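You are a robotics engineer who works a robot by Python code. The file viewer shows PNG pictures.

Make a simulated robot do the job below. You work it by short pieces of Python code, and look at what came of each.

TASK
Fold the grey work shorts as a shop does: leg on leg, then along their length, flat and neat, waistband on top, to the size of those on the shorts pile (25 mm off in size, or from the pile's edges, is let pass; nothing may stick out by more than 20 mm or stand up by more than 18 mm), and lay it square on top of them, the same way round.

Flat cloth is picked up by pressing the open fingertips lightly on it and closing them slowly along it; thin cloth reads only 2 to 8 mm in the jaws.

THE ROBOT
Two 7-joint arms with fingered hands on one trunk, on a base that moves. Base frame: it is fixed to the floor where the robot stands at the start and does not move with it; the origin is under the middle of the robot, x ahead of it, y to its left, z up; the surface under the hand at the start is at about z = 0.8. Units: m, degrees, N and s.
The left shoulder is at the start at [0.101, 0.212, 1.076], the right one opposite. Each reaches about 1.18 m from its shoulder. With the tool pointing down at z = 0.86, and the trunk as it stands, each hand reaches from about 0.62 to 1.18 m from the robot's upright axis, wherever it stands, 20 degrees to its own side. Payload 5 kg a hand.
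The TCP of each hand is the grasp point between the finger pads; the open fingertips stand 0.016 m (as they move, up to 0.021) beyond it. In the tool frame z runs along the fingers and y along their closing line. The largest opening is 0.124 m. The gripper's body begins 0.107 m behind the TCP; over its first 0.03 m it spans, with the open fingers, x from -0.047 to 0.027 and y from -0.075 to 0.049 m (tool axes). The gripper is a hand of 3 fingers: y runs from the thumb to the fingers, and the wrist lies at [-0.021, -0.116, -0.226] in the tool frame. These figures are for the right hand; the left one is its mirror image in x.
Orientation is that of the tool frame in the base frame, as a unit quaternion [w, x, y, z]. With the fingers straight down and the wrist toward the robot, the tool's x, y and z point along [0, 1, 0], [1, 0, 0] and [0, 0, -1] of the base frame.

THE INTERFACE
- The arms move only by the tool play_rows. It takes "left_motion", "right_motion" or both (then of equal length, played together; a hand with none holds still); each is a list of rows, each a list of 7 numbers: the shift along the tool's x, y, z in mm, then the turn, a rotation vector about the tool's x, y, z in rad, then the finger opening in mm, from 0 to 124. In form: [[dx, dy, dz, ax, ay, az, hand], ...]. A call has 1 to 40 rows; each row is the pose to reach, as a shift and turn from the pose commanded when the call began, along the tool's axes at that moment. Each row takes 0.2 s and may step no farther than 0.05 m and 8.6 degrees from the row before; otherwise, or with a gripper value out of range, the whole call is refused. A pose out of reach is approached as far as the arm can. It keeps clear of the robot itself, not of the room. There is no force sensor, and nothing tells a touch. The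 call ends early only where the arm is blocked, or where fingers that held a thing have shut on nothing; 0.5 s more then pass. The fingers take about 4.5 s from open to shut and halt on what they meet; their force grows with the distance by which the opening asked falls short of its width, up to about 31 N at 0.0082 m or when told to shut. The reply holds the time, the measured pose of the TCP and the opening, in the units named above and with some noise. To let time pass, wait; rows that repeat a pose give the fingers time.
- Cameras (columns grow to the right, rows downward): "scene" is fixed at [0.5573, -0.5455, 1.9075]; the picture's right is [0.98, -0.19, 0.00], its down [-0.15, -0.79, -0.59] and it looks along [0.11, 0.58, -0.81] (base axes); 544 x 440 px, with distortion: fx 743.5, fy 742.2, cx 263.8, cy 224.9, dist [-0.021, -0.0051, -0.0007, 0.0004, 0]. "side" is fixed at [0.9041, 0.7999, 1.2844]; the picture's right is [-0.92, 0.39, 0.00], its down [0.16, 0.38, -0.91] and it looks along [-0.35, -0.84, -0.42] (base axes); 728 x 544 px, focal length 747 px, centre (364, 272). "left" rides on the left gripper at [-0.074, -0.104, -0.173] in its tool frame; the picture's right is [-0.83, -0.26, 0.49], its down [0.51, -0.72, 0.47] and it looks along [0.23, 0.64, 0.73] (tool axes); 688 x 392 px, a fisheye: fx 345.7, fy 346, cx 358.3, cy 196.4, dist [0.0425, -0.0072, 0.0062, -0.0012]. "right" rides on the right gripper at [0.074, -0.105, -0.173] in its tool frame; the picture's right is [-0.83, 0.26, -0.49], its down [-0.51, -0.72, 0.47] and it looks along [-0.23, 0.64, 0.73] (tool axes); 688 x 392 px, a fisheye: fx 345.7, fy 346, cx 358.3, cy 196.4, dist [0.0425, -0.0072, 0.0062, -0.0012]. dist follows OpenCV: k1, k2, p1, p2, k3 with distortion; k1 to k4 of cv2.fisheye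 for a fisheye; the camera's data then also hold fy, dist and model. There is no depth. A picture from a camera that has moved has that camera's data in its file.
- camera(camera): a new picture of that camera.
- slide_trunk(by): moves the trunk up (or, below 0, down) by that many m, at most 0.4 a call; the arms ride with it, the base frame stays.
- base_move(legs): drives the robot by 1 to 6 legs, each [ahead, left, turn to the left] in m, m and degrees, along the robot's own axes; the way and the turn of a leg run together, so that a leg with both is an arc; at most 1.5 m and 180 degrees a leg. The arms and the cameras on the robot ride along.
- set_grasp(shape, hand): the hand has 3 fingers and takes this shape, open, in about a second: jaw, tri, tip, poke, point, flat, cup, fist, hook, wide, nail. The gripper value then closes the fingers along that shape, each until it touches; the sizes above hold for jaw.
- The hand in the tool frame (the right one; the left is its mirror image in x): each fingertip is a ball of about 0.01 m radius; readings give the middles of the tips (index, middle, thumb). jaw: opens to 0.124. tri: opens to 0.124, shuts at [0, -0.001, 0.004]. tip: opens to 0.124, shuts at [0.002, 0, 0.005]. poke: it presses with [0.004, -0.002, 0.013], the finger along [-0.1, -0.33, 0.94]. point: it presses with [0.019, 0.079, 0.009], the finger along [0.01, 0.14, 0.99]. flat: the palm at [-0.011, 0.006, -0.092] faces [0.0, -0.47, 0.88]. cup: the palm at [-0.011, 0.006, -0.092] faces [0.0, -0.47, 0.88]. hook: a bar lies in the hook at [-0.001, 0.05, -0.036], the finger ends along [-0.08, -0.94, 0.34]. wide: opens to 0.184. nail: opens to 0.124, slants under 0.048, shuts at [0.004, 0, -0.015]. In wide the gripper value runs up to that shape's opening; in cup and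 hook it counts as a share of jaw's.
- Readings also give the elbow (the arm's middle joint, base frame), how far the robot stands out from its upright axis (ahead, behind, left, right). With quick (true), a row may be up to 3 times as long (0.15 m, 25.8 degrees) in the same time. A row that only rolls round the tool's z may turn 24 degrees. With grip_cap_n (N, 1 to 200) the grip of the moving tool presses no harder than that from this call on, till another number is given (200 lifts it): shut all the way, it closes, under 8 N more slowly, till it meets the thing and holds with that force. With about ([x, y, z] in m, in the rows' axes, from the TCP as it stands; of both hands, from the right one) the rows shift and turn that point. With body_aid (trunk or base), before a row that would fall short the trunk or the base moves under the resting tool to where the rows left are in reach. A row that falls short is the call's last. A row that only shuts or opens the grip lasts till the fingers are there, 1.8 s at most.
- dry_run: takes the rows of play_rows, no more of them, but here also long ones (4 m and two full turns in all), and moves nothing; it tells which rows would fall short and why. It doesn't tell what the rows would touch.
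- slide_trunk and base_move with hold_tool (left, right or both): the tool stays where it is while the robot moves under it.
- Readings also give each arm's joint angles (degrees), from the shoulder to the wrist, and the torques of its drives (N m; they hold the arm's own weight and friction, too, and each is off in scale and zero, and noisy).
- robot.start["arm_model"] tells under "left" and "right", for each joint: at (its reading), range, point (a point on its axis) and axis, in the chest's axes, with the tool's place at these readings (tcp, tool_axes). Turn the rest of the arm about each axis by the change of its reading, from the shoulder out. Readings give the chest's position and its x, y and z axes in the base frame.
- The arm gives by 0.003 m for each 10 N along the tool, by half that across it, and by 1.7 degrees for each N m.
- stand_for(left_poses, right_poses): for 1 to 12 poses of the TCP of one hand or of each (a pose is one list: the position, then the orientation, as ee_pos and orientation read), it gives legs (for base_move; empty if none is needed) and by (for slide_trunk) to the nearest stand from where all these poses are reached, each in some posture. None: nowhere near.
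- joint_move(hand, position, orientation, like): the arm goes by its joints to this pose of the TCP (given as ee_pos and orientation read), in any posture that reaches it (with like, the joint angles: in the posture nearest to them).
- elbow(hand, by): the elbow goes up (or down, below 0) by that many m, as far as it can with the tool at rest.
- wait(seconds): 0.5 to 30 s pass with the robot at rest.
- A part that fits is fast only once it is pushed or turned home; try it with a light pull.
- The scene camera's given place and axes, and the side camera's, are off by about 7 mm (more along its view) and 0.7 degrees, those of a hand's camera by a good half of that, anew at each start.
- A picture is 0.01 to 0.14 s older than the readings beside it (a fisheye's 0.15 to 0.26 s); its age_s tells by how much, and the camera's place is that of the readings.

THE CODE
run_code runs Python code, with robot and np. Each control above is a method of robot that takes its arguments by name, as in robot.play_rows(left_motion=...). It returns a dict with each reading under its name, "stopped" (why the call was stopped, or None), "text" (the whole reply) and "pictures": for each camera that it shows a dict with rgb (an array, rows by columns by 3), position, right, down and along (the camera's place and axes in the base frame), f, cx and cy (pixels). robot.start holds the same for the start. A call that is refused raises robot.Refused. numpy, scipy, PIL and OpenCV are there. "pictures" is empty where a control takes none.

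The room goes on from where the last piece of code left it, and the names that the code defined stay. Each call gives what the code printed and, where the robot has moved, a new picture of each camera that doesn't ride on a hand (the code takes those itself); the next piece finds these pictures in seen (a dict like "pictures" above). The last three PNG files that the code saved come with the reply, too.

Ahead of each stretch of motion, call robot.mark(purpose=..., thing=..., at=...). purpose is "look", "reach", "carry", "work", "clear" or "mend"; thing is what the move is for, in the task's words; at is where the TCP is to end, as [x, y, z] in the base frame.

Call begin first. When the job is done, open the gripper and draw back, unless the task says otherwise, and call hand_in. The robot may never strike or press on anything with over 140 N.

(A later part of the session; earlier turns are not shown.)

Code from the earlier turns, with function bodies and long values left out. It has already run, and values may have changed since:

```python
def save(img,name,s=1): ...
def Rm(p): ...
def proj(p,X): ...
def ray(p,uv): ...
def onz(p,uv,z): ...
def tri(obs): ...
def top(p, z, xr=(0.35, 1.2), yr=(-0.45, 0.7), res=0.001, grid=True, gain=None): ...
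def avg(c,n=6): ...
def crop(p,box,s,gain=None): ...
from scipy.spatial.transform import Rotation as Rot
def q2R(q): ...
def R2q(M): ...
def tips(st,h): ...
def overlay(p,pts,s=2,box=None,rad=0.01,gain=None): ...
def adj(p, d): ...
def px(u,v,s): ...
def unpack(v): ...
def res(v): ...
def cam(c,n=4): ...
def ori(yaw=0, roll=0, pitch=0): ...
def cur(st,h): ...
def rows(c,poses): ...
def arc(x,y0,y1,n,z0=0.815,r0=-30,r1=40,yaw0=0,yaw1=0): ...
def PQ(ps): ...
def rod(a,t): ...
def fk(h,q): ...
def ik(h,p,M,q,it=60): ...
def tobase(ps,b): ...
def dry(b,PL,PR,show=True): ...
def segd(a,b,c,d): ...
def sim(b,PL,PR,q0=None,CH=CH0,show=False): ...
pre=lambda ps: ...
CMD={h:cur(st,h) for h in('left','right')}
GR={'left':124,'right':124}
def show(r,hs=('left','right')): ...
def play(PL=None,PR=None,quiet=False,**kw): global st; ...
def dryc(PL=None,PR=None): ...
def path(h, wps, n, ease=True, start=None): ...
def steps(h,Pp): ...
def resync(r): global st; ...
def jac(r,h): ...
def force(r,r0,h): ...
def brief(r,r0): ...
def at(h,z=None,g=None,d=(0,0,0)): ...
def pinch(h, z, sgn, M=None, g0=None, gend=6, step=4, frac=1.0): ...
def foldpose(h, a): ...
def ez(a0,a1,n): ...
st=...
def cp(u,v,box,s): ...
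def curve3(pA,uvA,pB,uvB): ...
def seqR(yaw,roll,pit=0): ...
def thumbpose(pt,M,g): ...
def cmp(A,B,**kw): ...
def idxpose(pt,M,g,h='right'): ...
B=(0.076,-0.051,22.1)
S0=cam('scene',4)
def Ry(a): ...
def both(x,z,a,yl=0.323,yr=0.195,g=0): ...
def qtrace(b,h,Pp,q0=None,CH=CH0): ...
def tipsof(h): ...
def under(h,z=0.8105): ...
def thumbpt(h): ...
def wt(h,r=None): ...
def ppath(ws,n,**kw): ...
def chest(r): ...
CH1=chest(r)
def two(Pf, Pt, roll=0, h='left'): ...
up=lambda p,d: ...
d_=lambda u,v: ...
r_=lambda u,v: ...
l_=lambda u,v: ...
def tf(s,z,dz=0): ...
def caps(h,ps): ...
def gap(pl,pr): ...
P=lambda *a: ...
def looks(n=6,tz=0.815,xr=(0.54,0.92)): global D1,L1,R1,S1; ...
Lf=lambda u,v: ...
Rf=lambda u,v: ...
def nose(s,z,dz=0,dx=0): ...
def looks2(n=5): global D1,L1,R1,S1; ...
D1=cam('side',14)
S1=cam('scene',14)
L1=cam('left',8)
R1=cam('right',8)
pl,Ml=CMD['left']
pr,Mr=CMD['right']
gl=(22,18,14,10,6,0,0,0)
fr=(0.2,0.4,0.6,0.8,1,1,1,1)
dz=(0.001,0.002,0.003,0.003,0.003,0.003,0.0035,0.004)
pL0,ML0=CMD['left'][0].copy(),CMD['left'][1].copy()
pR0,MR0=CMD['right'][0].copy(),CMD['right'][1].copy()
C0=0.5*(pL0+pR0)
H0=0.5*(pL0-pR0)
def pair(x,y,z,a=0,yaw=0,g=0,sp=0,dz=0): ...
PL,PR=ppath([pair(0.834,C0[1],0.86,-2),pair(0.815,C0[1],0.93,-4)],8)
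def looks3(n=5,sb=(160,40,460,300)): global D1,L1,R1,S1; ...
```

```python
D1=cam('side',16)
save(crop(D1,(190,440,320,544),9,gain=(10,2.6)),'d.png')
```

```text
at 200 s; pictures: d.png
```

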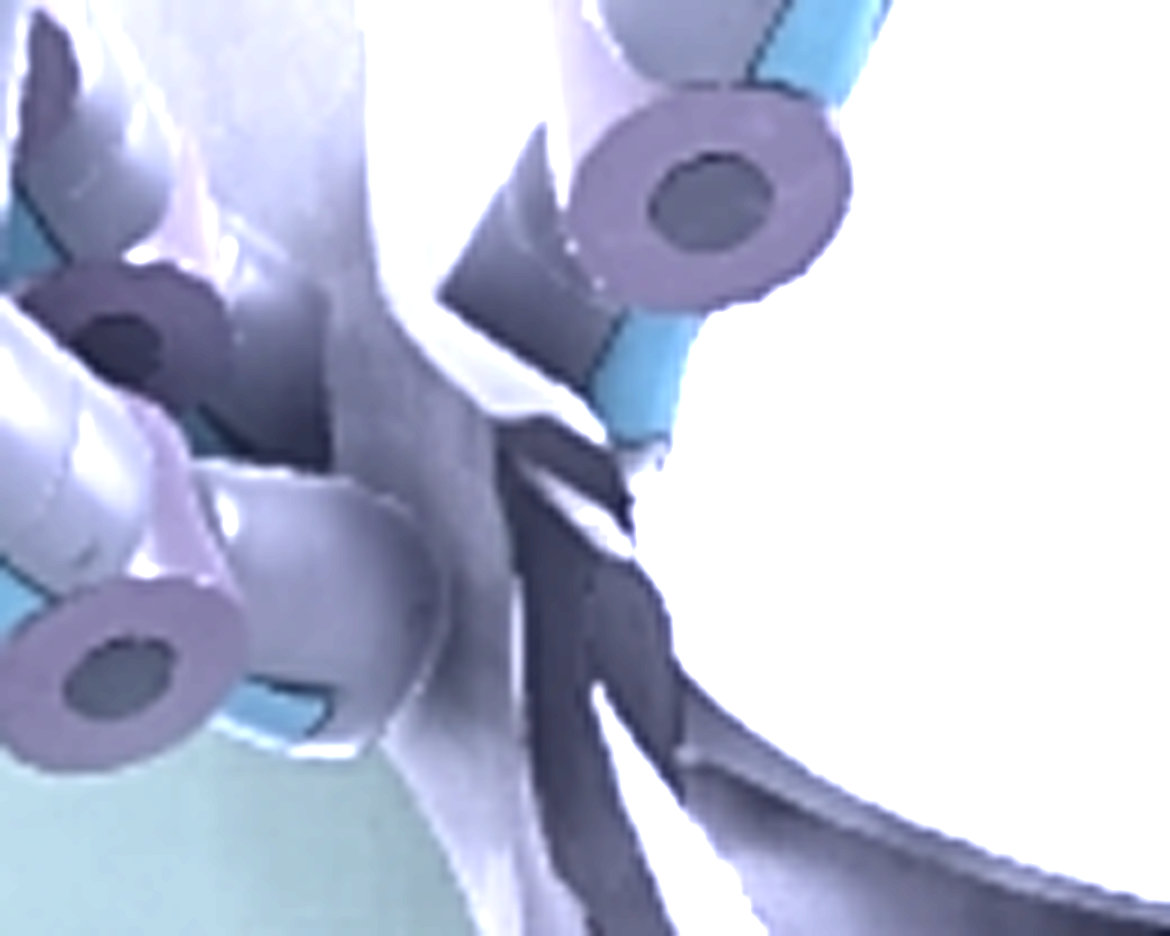

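```python
def plan(b,xl=0.79,a1=12,show=False):
    d=np.array([b[0]-B[0],b[1]-B[1]]);dh=b[2]-B[2]
    lift=[pair(0.80,0.274,1.02,3),pair(xl,0.274,1.11,a1)]
    Z=Rot.from_euler('z',dh,degrees=True).as_matrix()
    mv=lambda p:(Z@(p[0]-[B[0],B[1],0])+[b[0],b[1],0],Z@p[1],0)
    aft=(mv(lift[-1][0]),mv(lift[-1][1]))
    lay=[aft,pair(0.79,0.56,1.115,a1,2),pair(0.76,0.634,1.11,a1,2.5),pair(0.84,0.634,1.02,a1/2,2.5),pair(0.93,0.634,0.93,-5,2.5),pair(1.01,0.634,0.86,-18,2.5),pair(1.05,0.634,0.87,-20,2.5)]
    import io,contextlib
    with contextlib.redirect_stdout(io.StringIO()):
        ql=qtrace(B,'left',[w[0] for w in lift],CH=CH1);qr=qtrace(B,'right',[w[1] for w in lift],CH=CH1)
    print(b,'after',aft[0][0].round(2),sim(b,[w[0] for w in lay],[w[1] for w in lay],q0={'left':ql,'right':qr},CH=CH1,show=show))
for b in [(0.16,0.08,22.1),(0.18,0.11,22.1),(0.20,0.08,22.1),(0.20,0.06,28),(0.22,0.10,28)]: plan(b,show=True)
print(st['stands out'])
```

```text
0 L e0.000 m37 j4 [0.35 0.75 1.12] R e0.000 m22 j6 [ 0.77 -0.17  1.32] d 0.08
1 L e0.000 m37 j4 [0.21 0.78 1.13] R e0.000 m22 j6 [ 0.75 -0.    1.38] d 0.08
2 L e0.000 m42 j4 [0.17 0.79 1.13] R e0.000 m22 j6 [0.73 0.07 1.38] d 0.08
3 L e0.000 m53 j4 [0.26 0.77 1.1 ] R e0.000 m30 j6 [0.76 0.06 1.3 ] d 0.08
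4 L e0.000 m50 j6 [0.38 0.72 1.08] R e0.000 m33 j2 [0.77 0.05 1.22] d 0.08
5 L e0.000 m17 j4 [0.55 0.58 1.12] R e0.000 m27 j2 [0.76 0.09 1.16] d 0.08
6 L e0.041 m17 j4 [0.56 0.57 1.13] R e0.000 m22 j2 [0.74 0.13 1.16] d 0.08
(0.16, 0.08, 22.1) after [0.88 0.5  1.11] Lerr 0.041 Lmarg 17 Rerr 0.000 Rmarg 22 dist 0.08
0 L e0.000 m37 j4 [0.37 0.78 1.12] R e0.000 m22 j6 [ 0.79 -0.14  1.32] d 0.08
1 L e0.000 m32 j4 [0.22 0.81 1.13] R e0.000 m20 j6 [0.77 0.   1.38] d 0.08
2 L e0.000 m36 j4 [0.17 0.82 1.14] R e0.000 m21 j6 [0.75 0.08 1.39] d 0.08
3 L e0.000 m47 j4 [0.26 0.8  1.1 ] R e0.000 m29 j6 [0.78 0.06 1.31] d 0.08
4 L e0.000 m51 j6 [0.38 0.76 1.08] R e0.000 m36 j2 [0.8  0.05 1.23] d 0.08
5 L e0.000 m39 j4 [0.52 0.66 1.09] R e0.000 m33 j2 [0.79 0.08 1.17] d 0.08
6 L e0.007 m13 j4 [0.59 0.58 1.14] R e0.000 m30 j2 [0.79 0.1  1.16] d 0.08
(0.18, 0.11, 22.1) after [0.9  0.53 1.11] Lerr 0.007 Lmarg 13 Rerr 0.000 Rmarg 20 dist 0.08
0 L e0.000 m37 j4 [0.39 0.75 1.12] R e0.000 m22 j6 [ 0.81 -0.17  1.32] d 0.08
1 L e0.000 m33 j4 [0.21 0.79 1.14] R e0.000 m20 j6 [0.78 0.01 1.39] d 0.08
2 L e0.000 m37 j4 [0.16 0.79 1.14] R e0.000 m20 j6 [0.75 0.09 1.39] d 0.08
3 L e0.000 m48 j4 [0.26 0.78 1.1 ] R e0.000 m28 j6 [0.79 0.07 1.32] d 0.08
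4 L e0.000 m50 j6 [0.38 0.74 1.08] R e0.000 m33 j2 [0.81 0.05 1.23] d 0.08
5 L e0.000 m40 j4 [0.52 0.65 1.09] R e0.000 m30 j2 [0.81 0.08 1.17] d 0.08
6 L e0.002 m9 j4 [0.61 0.56 1.14] R e0.000 m27 j2 [0.8  0.1  1.16] d 0.08
(0.2, 0.08, 22.1) after [0.92 0.5  1.11] Lerr 0.002 Lmarg 9 Rerr 0.000 Rmarg 20 dist 0.08
0 L e0.000 m37 j4 [0.32 0.74 1.12] R e0.000 m22 j6 [ 0.83 -0.13  1.32] d 0.08
1 L e0.000 m38 j4 [0.21 0.76 1.13] R e0.000 m18 j6 [0.79 0.02 1.39] d 0.08
2 L e0.000 m43 j4 [0.17 0.76 1.12] R e0.000 m19 j6 [0.77 0.09 1.39] d 0.08
3 L e0.000 m54 j4 [0.26 0.75 1.09] R e0.000 m27 j6 [0.81 0.07 1.32] d 0.08
4 L e0.000 m50 j6 [0.38 0.71 1.08] R e0.000 m37 j6 [0.83 0.05 1.23] d 0.08
5 L e0.000 m20 j4 [0.55 0.58 1.12] R e0.000 m36 j2 [0.82 0.07 1.17] d 0.08
6 L e0.033 m20 j4 [0.56 0.57 1.12] R e0.000 m33 j2 [0.82 0.09 1.17] d 0.08
(0.2, 0.06, 28) after [0.87 0.55 1.11] Lerr 0.033 Lmarg 20 Rerr 0.000 Rmarg 18 dist 0.08
0 L e0.000 m37 j4 [0.34 0.78 1.12] R e0.000 m22 j6 [ 0.85 -0.09  1.32] d 0.08
1 L e0.000 m31 j4 [0.22 0.8  1.13] R e0.000 m16 j6 [0.82 0.03 1.4 ] d 0.08
2 L e0.000 m36 j4 [0.17 0.8  1.13] R e0.000 m17 j6 [0.79 0.11 1.41] d 0.08
3 L e0.000 m46 j4 [0.26 0.79 1.09] R e0.000 m25 j6 [0.83 0.08 1.32] d 0.08
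4 L e0.000 m50 j6 [0.38 0.76 1.07] R e0.000 m35 j6 [0.86 0.05 1.23] d 0.08
5 L e0.000 m43 j4 [0.52 0.67 1.09] R e0.000 m42 j2 [0.86 0.06 1.17] d 0.08
6 L e0.000 m16 j4 [0.59 0.59 1.13] R e0.000 m40 j2 [0.85 0.08 1.17] d 0.08
(0.22, 0.1, 28) after [0.89 0.59 1.11] Lerr 0.000 Lmarg 16 Rerr 0.000 Rmarg 16 dist 0.08
[0.91, 0.28, 0.58, 0.55]
at 200 s; pictures: none, as the robot has not moved
```

```python
PL,PR=ppath([pair(0.78,0.274,1.0,1),pair(0.745,0.274,1.06,6),pair(0.73,0.28,1.112,10)],14)
print(sim(B,PL,PR,CH=CH1),min(gap(a,b) for a,b in zip(PL,PR)))
if dryc(PL,PR):
    r=play(PL,PR);print(wt('left'),wt('right'));looks3(sb=(120,0,420,300))
```

```text
Lerr 0.000 Lmarg 30 Rerr 0.000 Rmarg 19 dist 0.08 (np.float64(0.04305964732957214), 11, 11)
dry: every row is in reach
t 203.6 stopped None base [0.0758, -0.0513, 22.1] chest [0.135, -0.0241, 1.1997]
left [0.7334 0.3744 1.1116] err mm [ 0.4 -0.2 -0.4] deg [-0.1  0.3 -0. ] open 0.0092 elbow [0.2348, 0.6159, 1.0781]
   tips [[-0.0089, 0.0144, 0.0039], [0.0142, 0.0134, 0.0042], [-0.0014, -0.0086, 0.0019]] q [96.7, 49.1, -44.7, 114.0, 62.5, -73.8, 34.7] tau [37.27, 9.4, 18.87, 0.53, -0.67, 1.5, -0.2]
right [0.7267 0.1865 1.1135] err mm [-0.3  1.1  1.5] deg [-0.1  0.2  0.2] open 0.0099 elbow [0.6759, -0.2861, 1.3499]
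   tips [[0.0087, 0.0123, 0.0043], [-0.0156, 0.0124, 0.0038], [0.0013, -0.0112, 0.0023]] q [144.0, 33.2, -99.9, 124.1, -122.2, 95.2, -66.9] tau [48.9, 3.44, 15.21, -2.97, -1.5, 0.82, -0.07]
[[0.74812667 0.36522545 1.11245614]
 [0.74771358 0.38809909 1.10909074]
 [0.72549409 0.37269164 1.10784393]] [[0.73947218 0.1955738  1.11341315]
 [0.74001292 0.17138969 1.11104956]
 [0.7163764  0.18813955 1.10868802]]
at 206 s; pictures: scene, side, l.png, d.png, s.png
```

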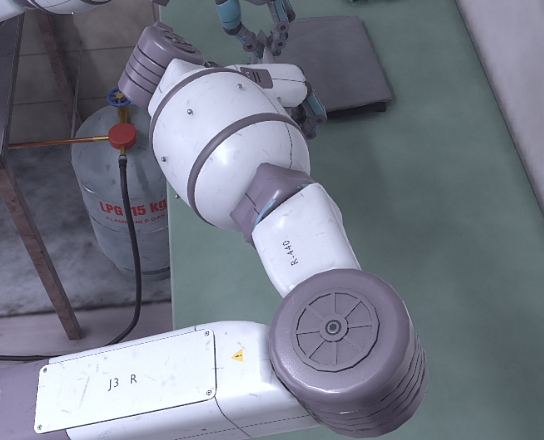

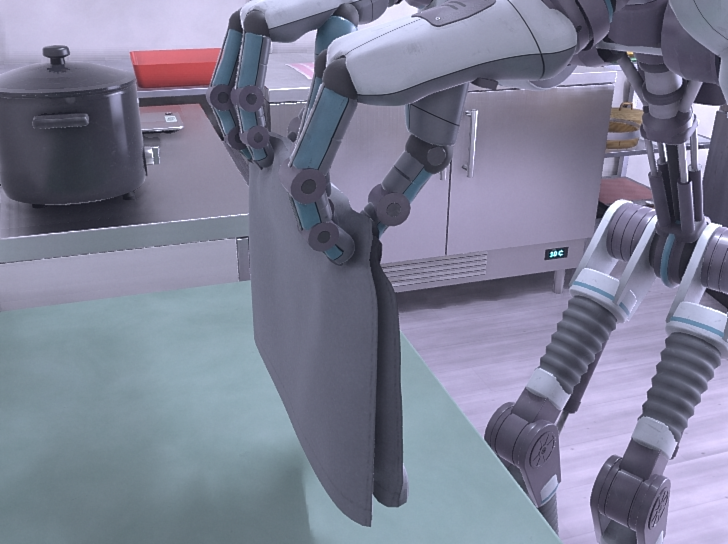

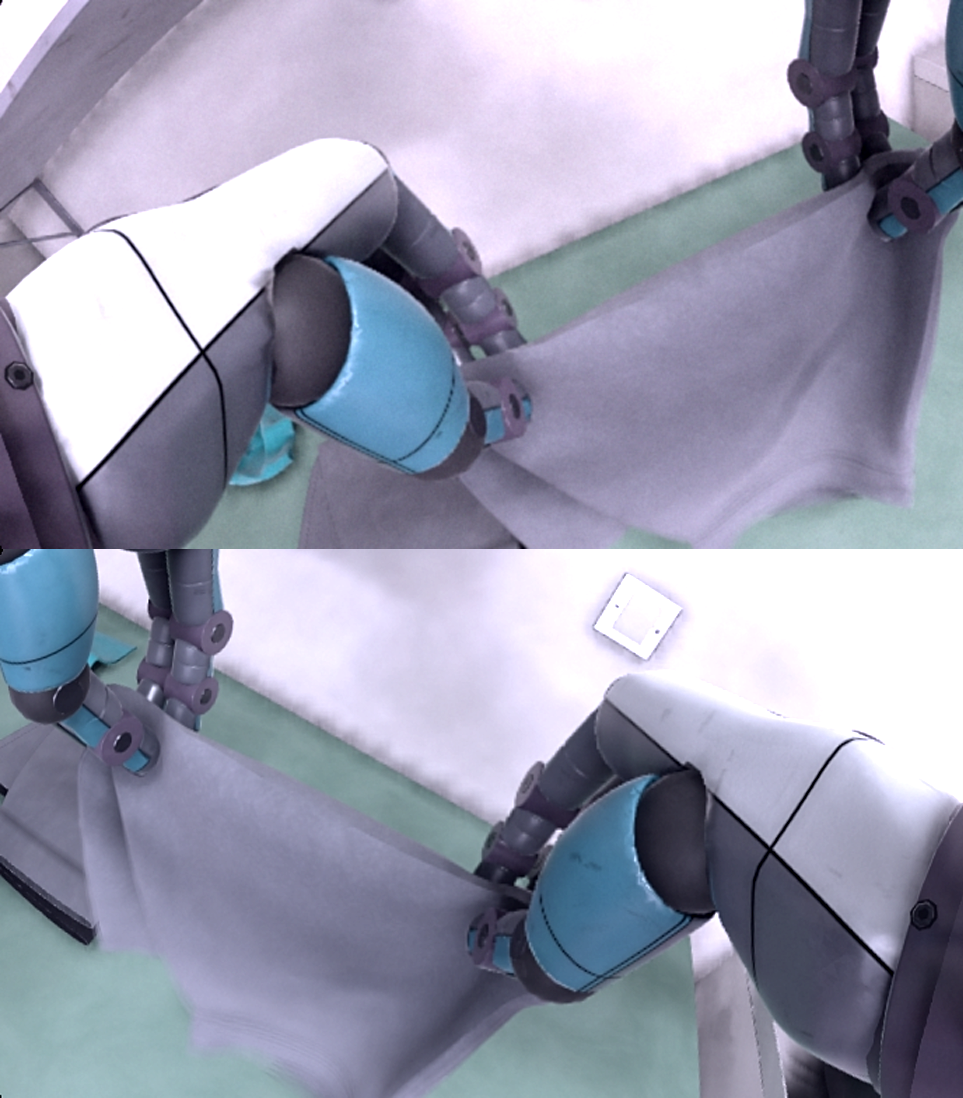

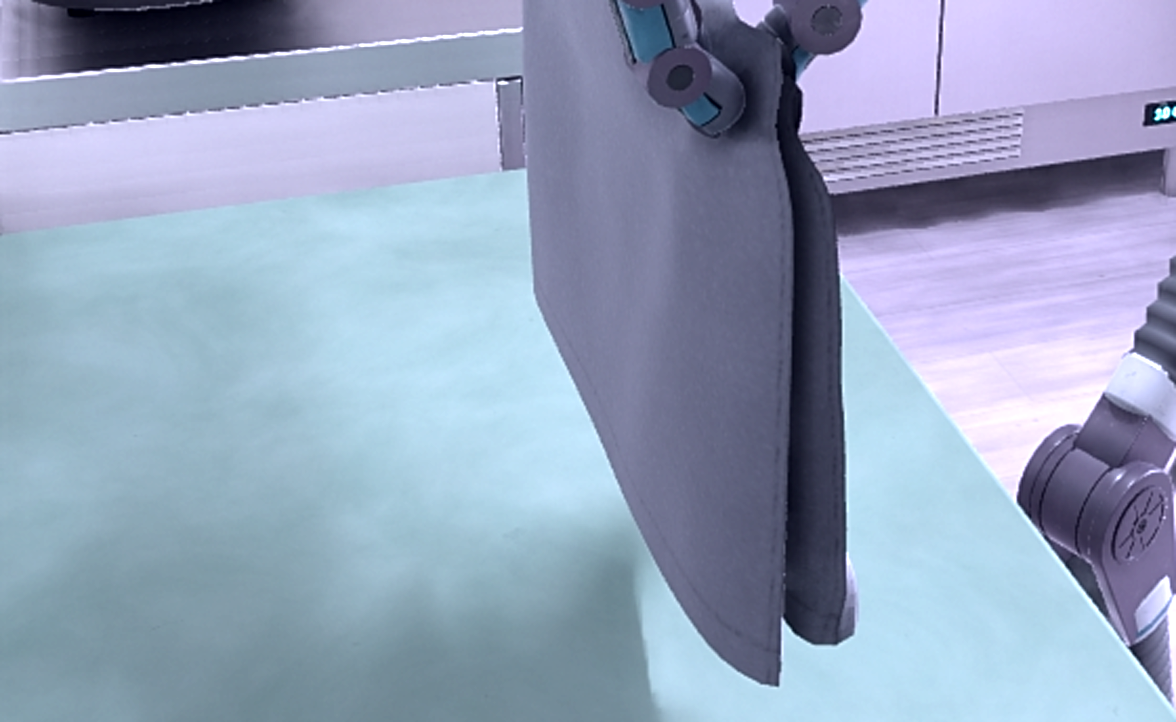

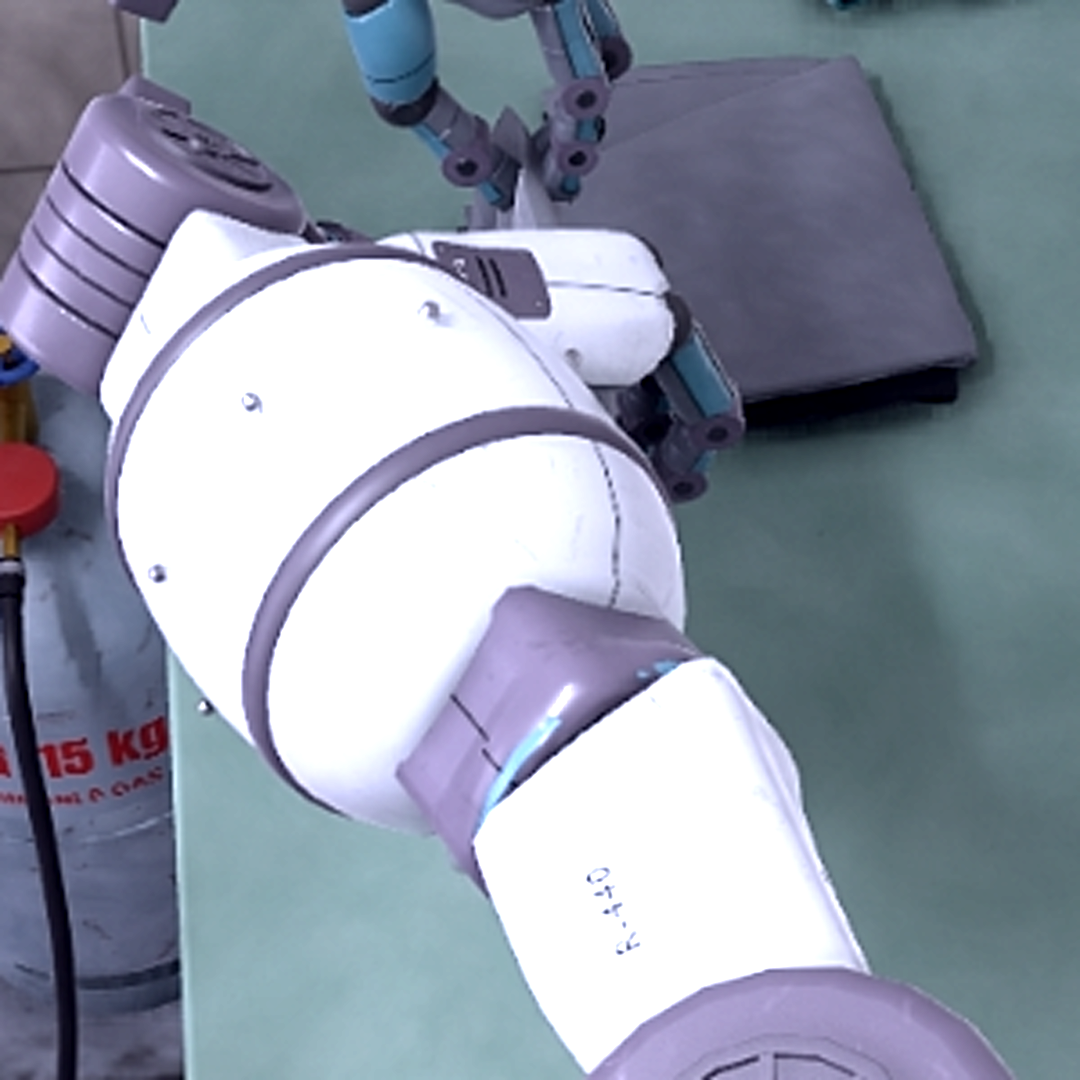

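```python
R1=cam('right',6);L1=cam('left',6);D1=cam('side',6)
bL=(380,240,688,392);bR=(30,220,340,392)
save(crop(L1,bL,3.8,gain=(50,2.2)),'l.png');save(crop(R1,bR,3.8,gain=(50,2.0)),'r.png');save(crop(D1,(220,110,440,544),2.4,gain=(30,2.2)),'d.png')
```

```text
at 206 s; pictures: l.png, r.png, d.png
```

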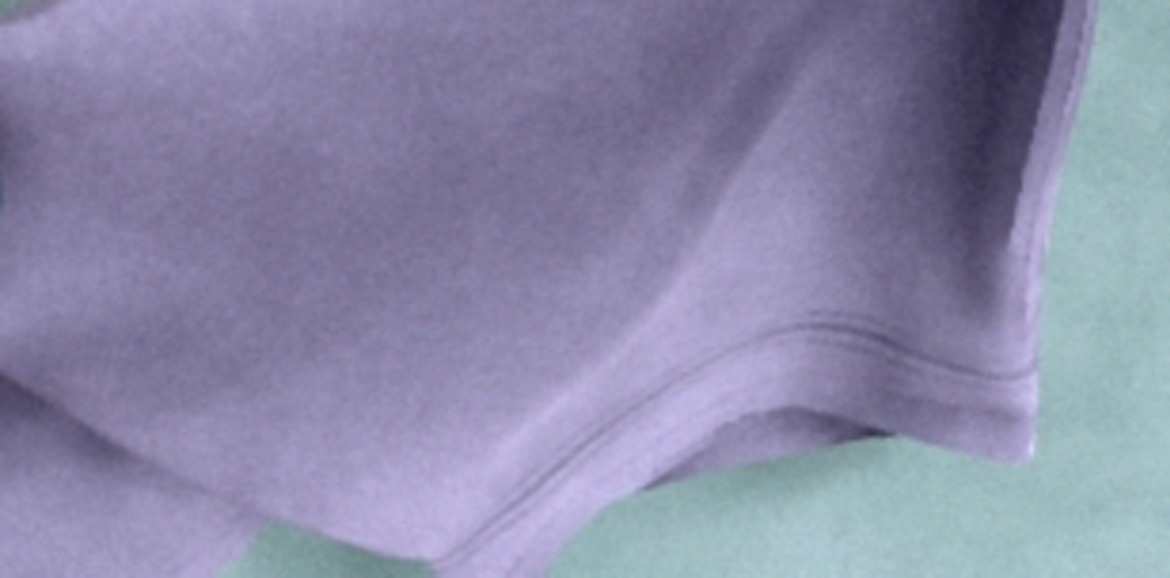

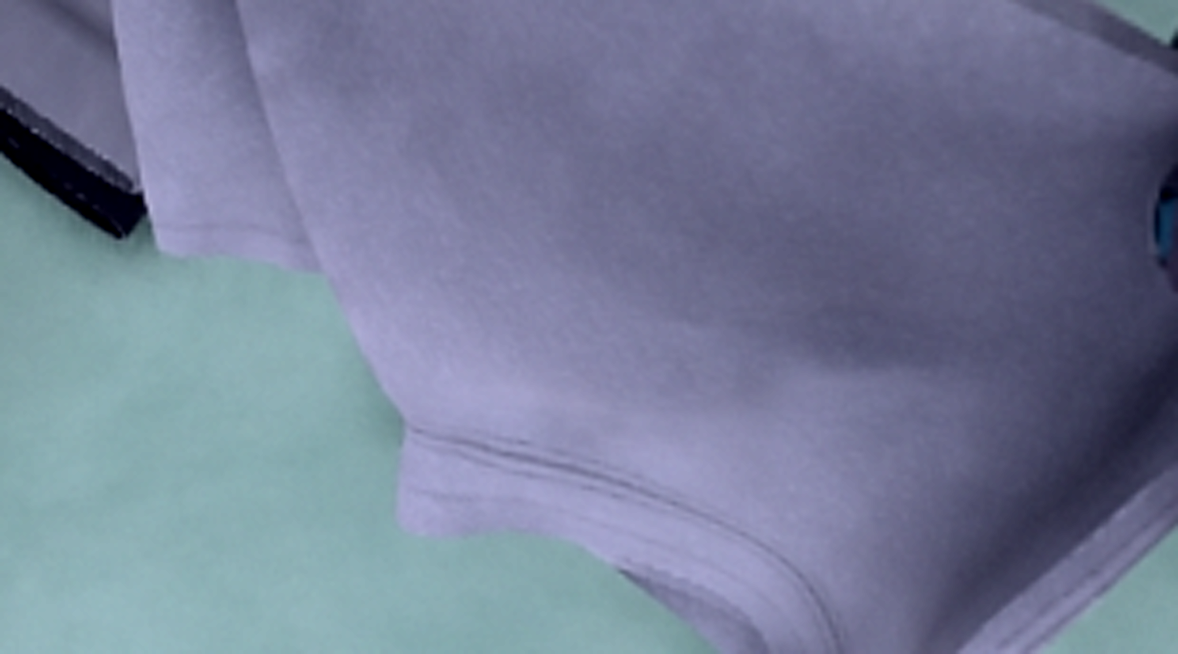

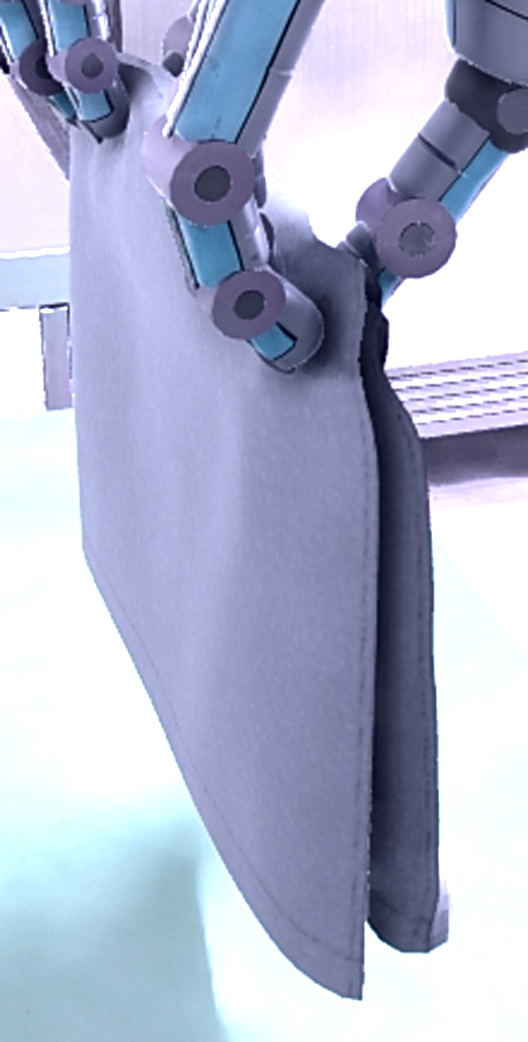

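```python
l_=lambda u,v:cp(u,v,bL,3.8);r_=lambda u,v:cp(u,v,bR,3.8);d_=lambda u,v:cp(u,v,(220,110),2.4)
print('seam left end',tri([(L1,l_(435,562)),(R1,r_(408,428))]))
print('top-leg hem corner',tri([(R1,r_(160,252)),(D1,d_(435,950))]))
sL=[l_(*p) for p in [(435,562),(560,470),(700,375),(830,328),(930,360),(1035,378)]]
sR=[r_(*p) for p in [(408,428),(520,452),(650,495),(760,550),(820,610),(840,654)]]
print(curve3(R1,sR[:-1],L1,sL))
def onx(p,uv,x):
    d=ray(p,uv)[0];o=np.array(p['position']);return (o+d*(x-o[0])/d[0]).round(3)
def ony(p,uv,y):
    d=ray(p,uv)[0];o=np.array(p['position']);return (o+d*(y-o[1])/d[1]).round(3)
print('band right corner',[ony(L1,l_(1032,458),y) for y in (0.145,0.155,0.165)])
print('band left corner',[onx(R1,r_(402,530),x) for x in (0.70,0.71,0.72)])
print('hem inner',[ony(D1,d_(83,550),y) for y in (0.15,0.16)],'hem outer',[ony(D1,d_(360,998),y) for y in (0.43,0.44,0.45)],'nose end',[ony(D1,d_(365,262),y) for y in (0.41,0.42)])
```

```text
seam left end (array([0.70574886, 0.33047922, 0.89200594]), [array([0.1, 0.4]), array([ 0.2, -0.3])])
top-leg hem corner (array([0.70784391, 0.41325487, 0.90782967]), [array([ 2.2, -1. ]), array([3.7, 0.5])])
[[0.628 0.27  1.124 0.   ]
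 [0.643 0.264 1.092 0.   ]
 [0.707 0.259 0.93  0.   ]
 [0.748 0.226 0.815 0.002]
 [0.706 0.207 0.906 0.   ]]
band right corner [array([0.665, 0.145, 0.808]), array([0.661, 0.155, 0.834]), array([0.657, 0.165, 0.859])]
band left corner [array([0.7  , 0.336, 0.81 ]), array([0.71 , 0.345, 0.771]), array([0.72 , 0.353, 0.733])]
hem inner [array([0.749, 0.15 , 0.917]), array([0.751, 0.16 , 0.923])] hem outer [array([0.743, 0.43 , 0.916]), array([0.747, 0.44 , 0.927]), array([0.751, 0.45 , 0.937])] nose end [array([0.734, 0.41 , 1.133]), array([0.738, 0.42 , 1.137])]
at 206 s; pictures: none, as the robot has not moved
```

```python
r=robot.elbow(hand='left',by=0.2);show(r,('left',));resync(r)
a=np.radians(22.1);d=np.array([0.21,0.10])-np.array(r['robot x, y, heading'][:2])
leg=[float(d[0]*np.cos(a)+d[1]*np.sin(a)),float(-d[0]*np.sin(a)+d[1]*np.cos(a)),0.0];print(leg)
if r['stopped'] is None:
    r=robot.base_move(legs=[leg]);resync(r);show(r);print(r['text'][-300:])
    B=tuple(r['robot x, y, heading']);CH1=chest(r)
    looks3(sb=(150,0,450,260))
```

```text
t 208.8 stopped None base [0.0759, -0.0513, 22.1] chest [0.1346, -0.0242, 1.2002]
left [0.7331 0.3748 1.1111] err mm [ 0.1  0.2 -0.9] deg [-0.2  0.3  0. ] open 0.0092 elbow [0.179, 0.6381, 1.2771]
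   tips [[-0.0089, 0.0144, 0.0039], [0.0142, 0.0134, 0.0042], [-0.0014, -0.0086, 0.0019]] q [139.8, 57.9, -100.1, 114.1, 72.7, -47.0, 47.3] tau [34.72, -3.69, 21.4, -4.84, -0.88, 1.34, -0.21]
[0.1811702204128994, 0.08973210816392005, 0.0]
t 211.2 stopped None base [0.2127, 0.1032, 21.5] chest [0.2698, 0.1256, 1.2003]
left [0.8703 0.522  1.1125] err mm [0. 0. 0.] deg [0. 0. 0.] open 0.0092 elbow [0.3171, 0.788, 1.2771]
   tips [[-0.0089, 0.0144, 0.0039], [0.0142, 0.0134, 0.0042], [-0.0014, -0.0086, 0.0019]] q [139.7, 57.9, -99.9, 114.3, 72.3, -46.9, 47.4] tau [34.76, -3.05, 20.89, -4.7, -0.88, 1.37, -0.15]
right [0.8622 0.3337 1.1135] err mm [0. 0. 0.] deg [0. 0. 0.] open 0.0099 elbow [0.8099, -0.1381, 1.3499]
   tips [[0.0087, 0.0123, 0.0043], [-0.0156, 0.0124, 0.0038], [0.0013, -0.0112, 0.0023]] q [144.0, 33.2, -100.0, 124.3, -122.3, 95.1, -66.7] tau [46.96, 2.3, 15.41, -3.64, -1.58, 0.72, 0.1]

right_elbow: [0.8099, -0.1381, 1.3499]
trunk travel left (down, up): [-0.385, 0.179]
robot x, y, heading: [0.2127, 0.1032, 21.5]
stands out: [0.83, 0.28, 0.68, 0.52]
chest position: [0.2698, 0.1256, 1.2003]
chest axes: [[0.7996, 0.3174, -0.5098], [-0.3688, 0.9295, 0.0003], [0.4739, 0.1878, 0.8603]]
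at 215 s; pictures: scene, side, l.png, d.png, s.png
```

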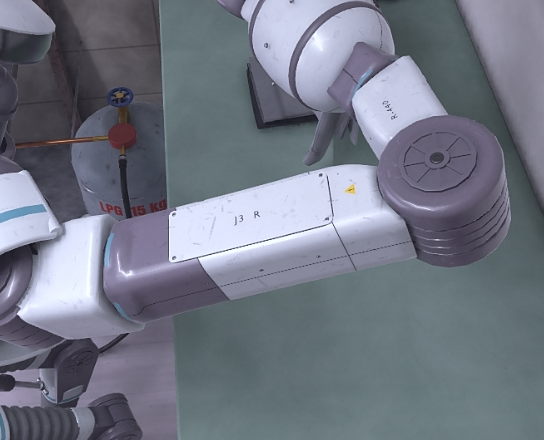

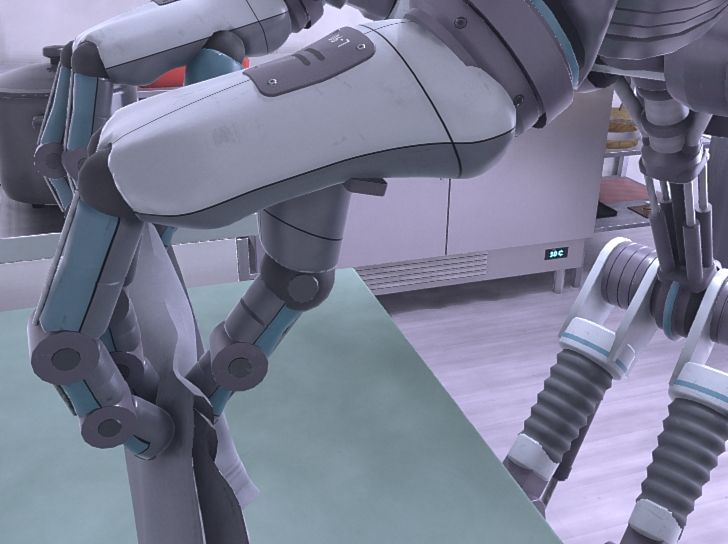

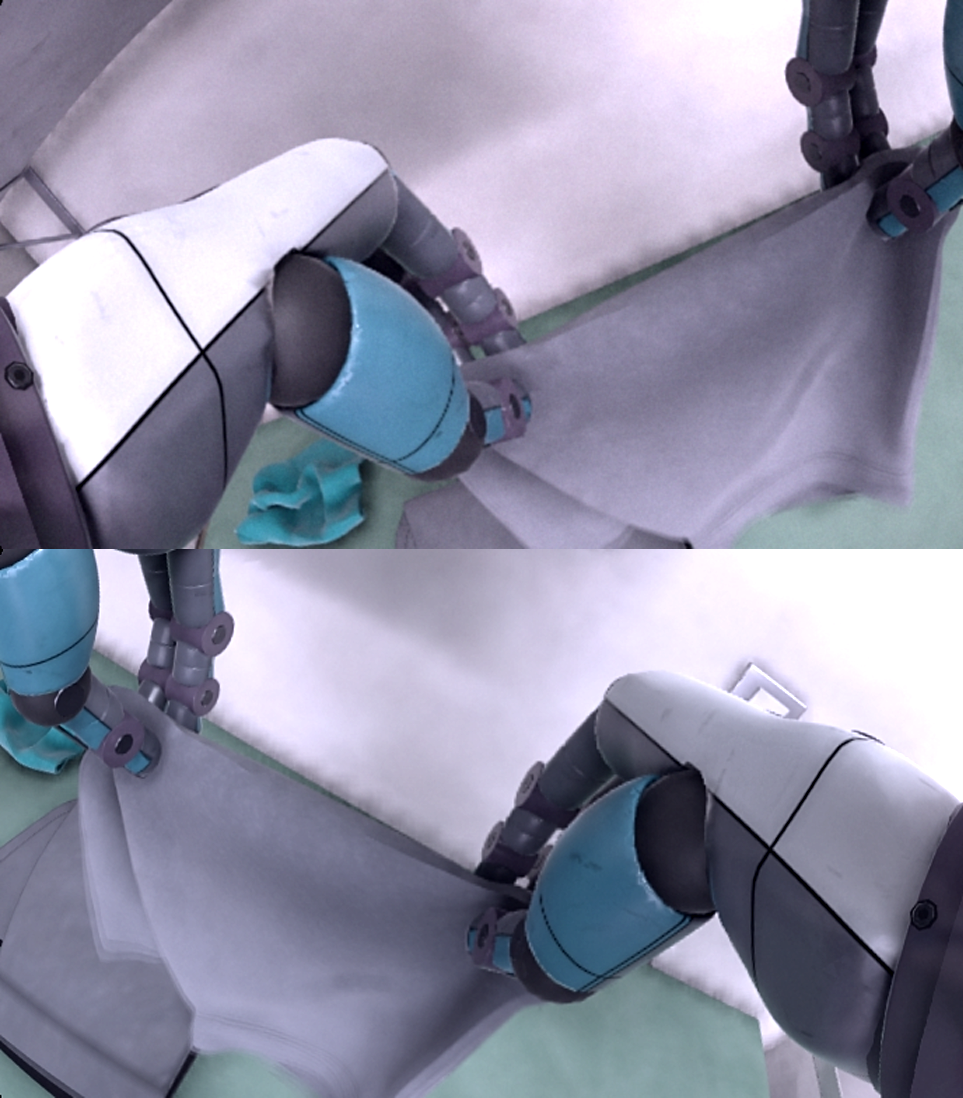

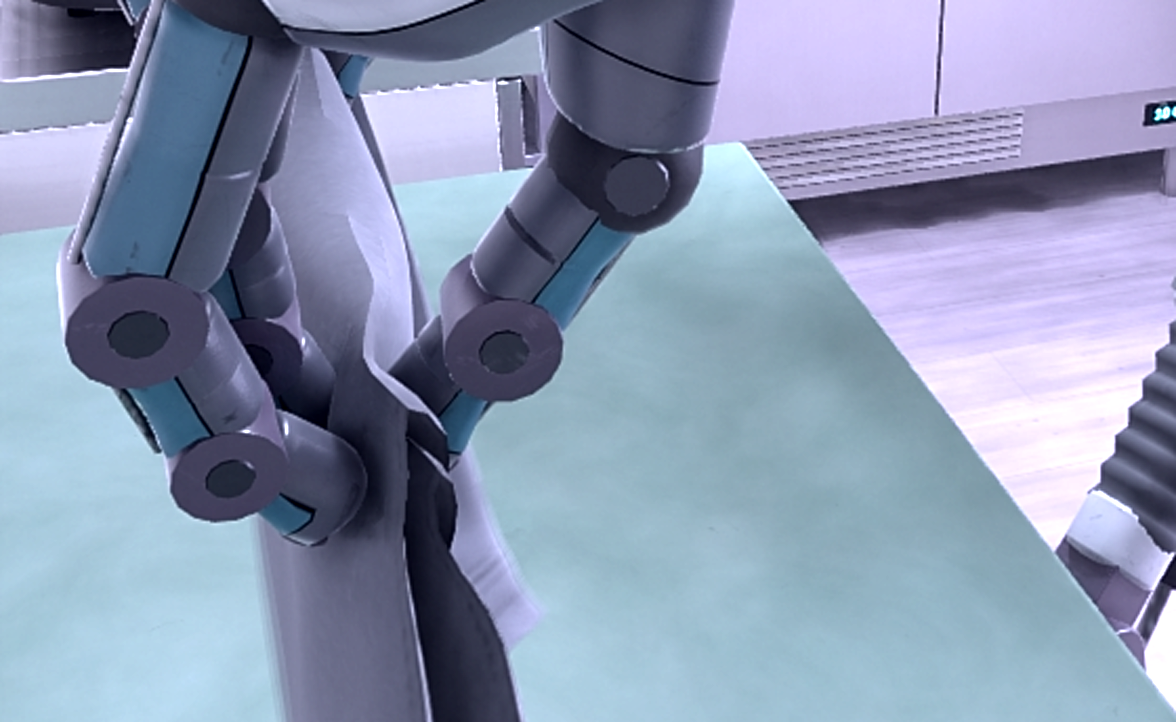

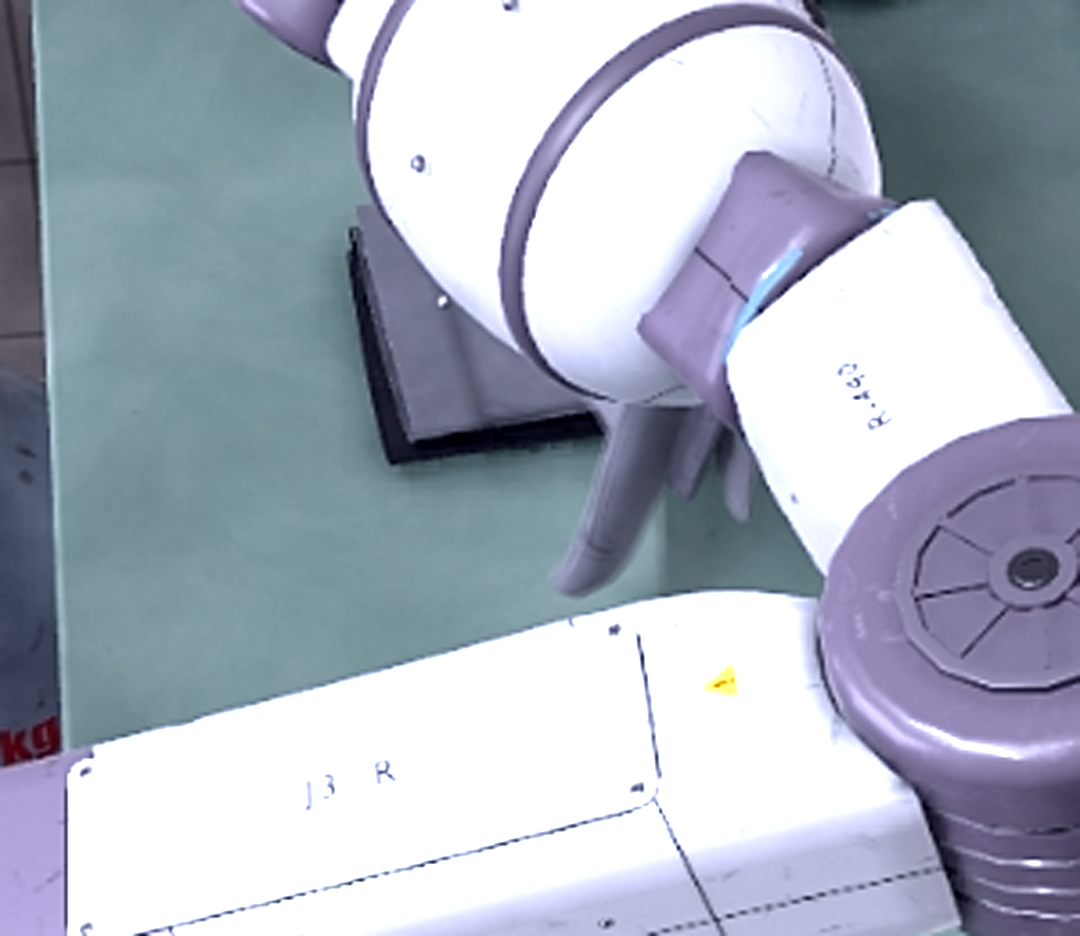

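```python
D1=cam('side',6)
save(overlay(D1,np.vstack([wt('left'),wt('right')]),2,(0,100,400,544)),'d.png')
PILE={k:onz(S0,np.array(v,float),z)[0] for k,v,z in [('NR',(263.5,122),0.825),('FR',(390.5,99),0.826),('FL',(359,16),0.826),('HEM',(271,21),0.82),('NL',(249,58),0.825),('bNR',(258.5,127.5),0.803),('bFR',(385.5,110.5),0.806)]}
for k,v in PILE.items(): print(k,v.round(3))
WS=[pair(0.80,0.55,1.12,9,1),pair(0.752,0.631,1.112,8,1.8),pair(0.76,0.631,1.07,3,1.8),pair(0.778,0.631,1.045,0,1.8),pair(0.80,0.632,1.022,-4,1.8),pair(0.90,0.633,0.945,-12,1.8),pair(0.998,0.635,0.858,-20,1.8),pair(1.04,0.635,0.865,-18,1.8)]
print(sim(B,[w[0] for w in WS],[w[1] for w in WS],CH=CH1,show=True))
print(dryc([w[0] for w in WS],[w[1] for w in WS]))
```

```text
NR [0.751 0.483 0.825]
FR [1.019 0.496 0.826]
FL [1.026 0.767 0.826]
HEM [0.828 0.795 0.82 ]
NL [0.756 0.677 0.825]
bNR [0.742 0.491 0.803]
bFR [1.008 0.485 0.806]
0 L e0.000 m32 j4 [0.23 0.81 1.19] R e0.000 m19 j6 [0.79 0.   1.39] d 0.08
1 L e0.000 m35 j4 [0.17 0.81 1.17] R e0.000 m20 j6 [0.77 0.09 1.4 ] d 0.08
2 L e0.000 m37 j4 [0.19 0.81 1.16] R e0.000 m23 j6 [0.78 0.08 1.37] d 0.08
3 L e0.000 m40 j4 [0.22 0.81 1.14] R e0.000 m25 j6 [0.79 0.08 1.35] d 0.08
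4 L e0.000 m44 j4 [0.25 0.8  1.13] R e0.000 m27 j6 [0.81 0.07 1.32] d 0.08
5 L e0.000 m44 j6 [0.38 0.77 1.11] R e0.000 m35 j2 [0.83 0.05 1.24] d 0.08
6 L e0.000 m43 j6 [0.51 0.69 1.09] R e0.000 m32 j2 [0.82 0.07 1.17] d 0.08
7 L e0.000 m36 j4 [0.55 0.65 1.1 ] R e0.000 m31 j2 [0.82 0.08 1.17] d 0.08
Lerr 0.000 Lmarg 32 Rerr 0.000 Rmarg 19 dist 0.08
dry: every row is in reach
True
at 215 s; pictures: scene, side, d.png
```

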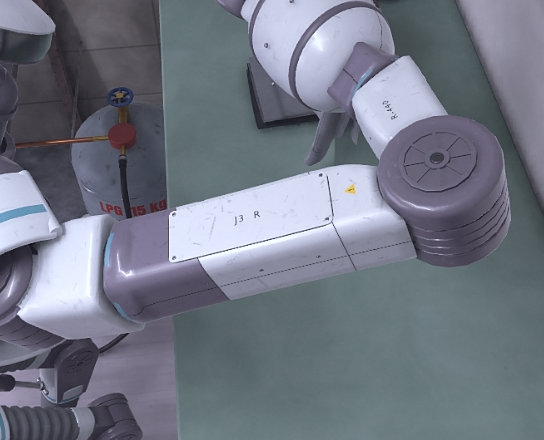

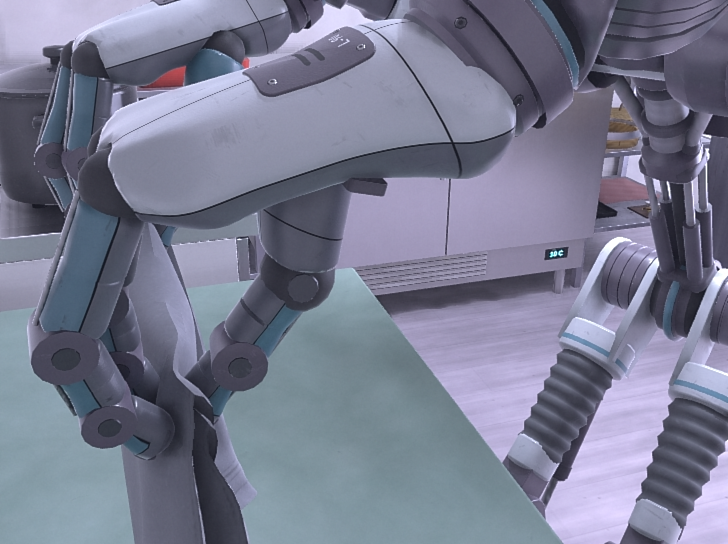

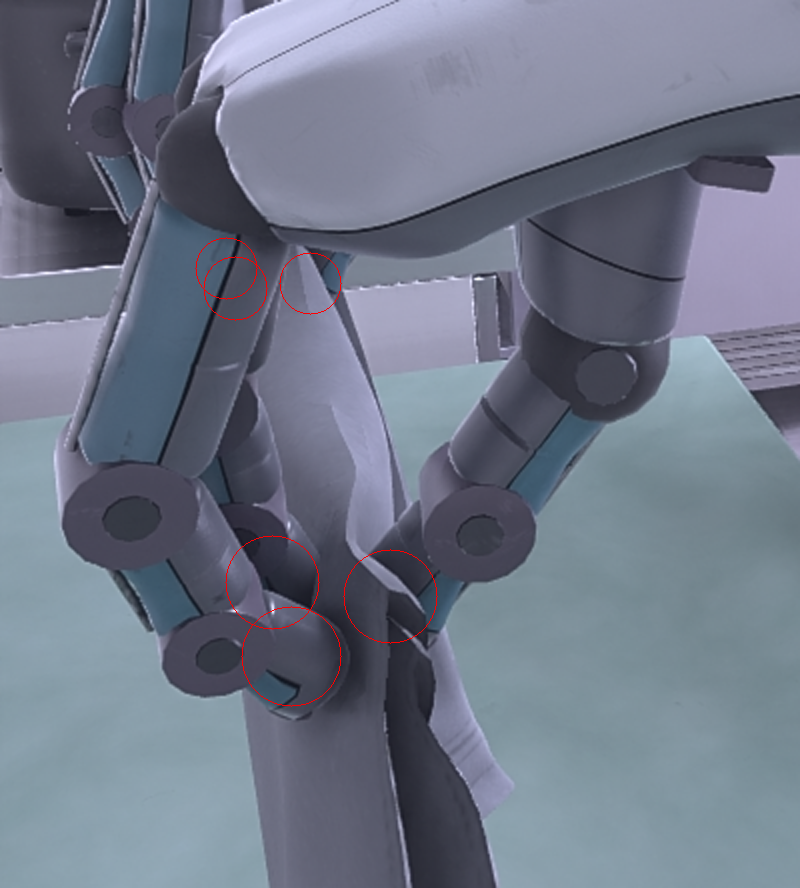

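```python
PL,PR=ppath([pair(0.80,0.55,1.122,9,1),pair(0.757,0.625,1.118,8,1.8),pair(0.753,0.631,1.10,6,1.8)],15)
print(steps('left',PL))
r=play(PL,PR);print(wt('left'),wt('right'))
_=cam('left',3);looks3(sb=(150,0,450,260))
```

```text
(np.float64(0.024), np.float64(1.2))
t 218.7 stopped None base [0.2127, 0.1032, 21.5] chest [0.27, 0.1261, 1.2001]
left [0.753  0.7261 1.0993] err mm [-0.   0.4 -0.7] deg [ 0.2 -0.1 -0.1] open 0.0092 elbow [0.1611, 0.8051, 1.2279]
   tips [[-0.0089, 0.0144, 0.0039], [0.0142, 0.0134, 0.0042], [-0.0014, -0.0086, 0.0019]] q [138.8, 77.7, -97.7, 108.6, 92.8, -50.4, 14.6] tau [26.78, -6.33, 21.19, -3.21, -0.21, 1.66, -0.13]
right [0.7528 0.5368 1.0999] err mm [-0.2  0.5 -0.1] deg [0.1 0.2 0.1] open 0.0099 elbow [0.789, 0.087, 1.353]
   tips [[0.0087, 0.0123, 0.0043], [-0.0156, 0.0124, 0.0038], [0.001, -0.0124, 0.0023]] q [140.9, 6.2, -95.6, 106.9, -116.0, 99.1, -59.7] tau [48.47, 7.47, 16.55, -3.38, -1.31, 0.74, -0.02]
[[0.76801497 0.71736391 1.09919284]
 [0.76672202 0.74022875 1.09599477]
 [0.74493089 0.72417274 1.09602812]] [[0.76525778 0.54625669 1.09898093]
 [0.76636348 0.52210487 1.09648751]
 [0.74096102 0.5378115  1.09555656]]
at 220 s; pictures: scene, side, l.png, d.png, s.png
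```

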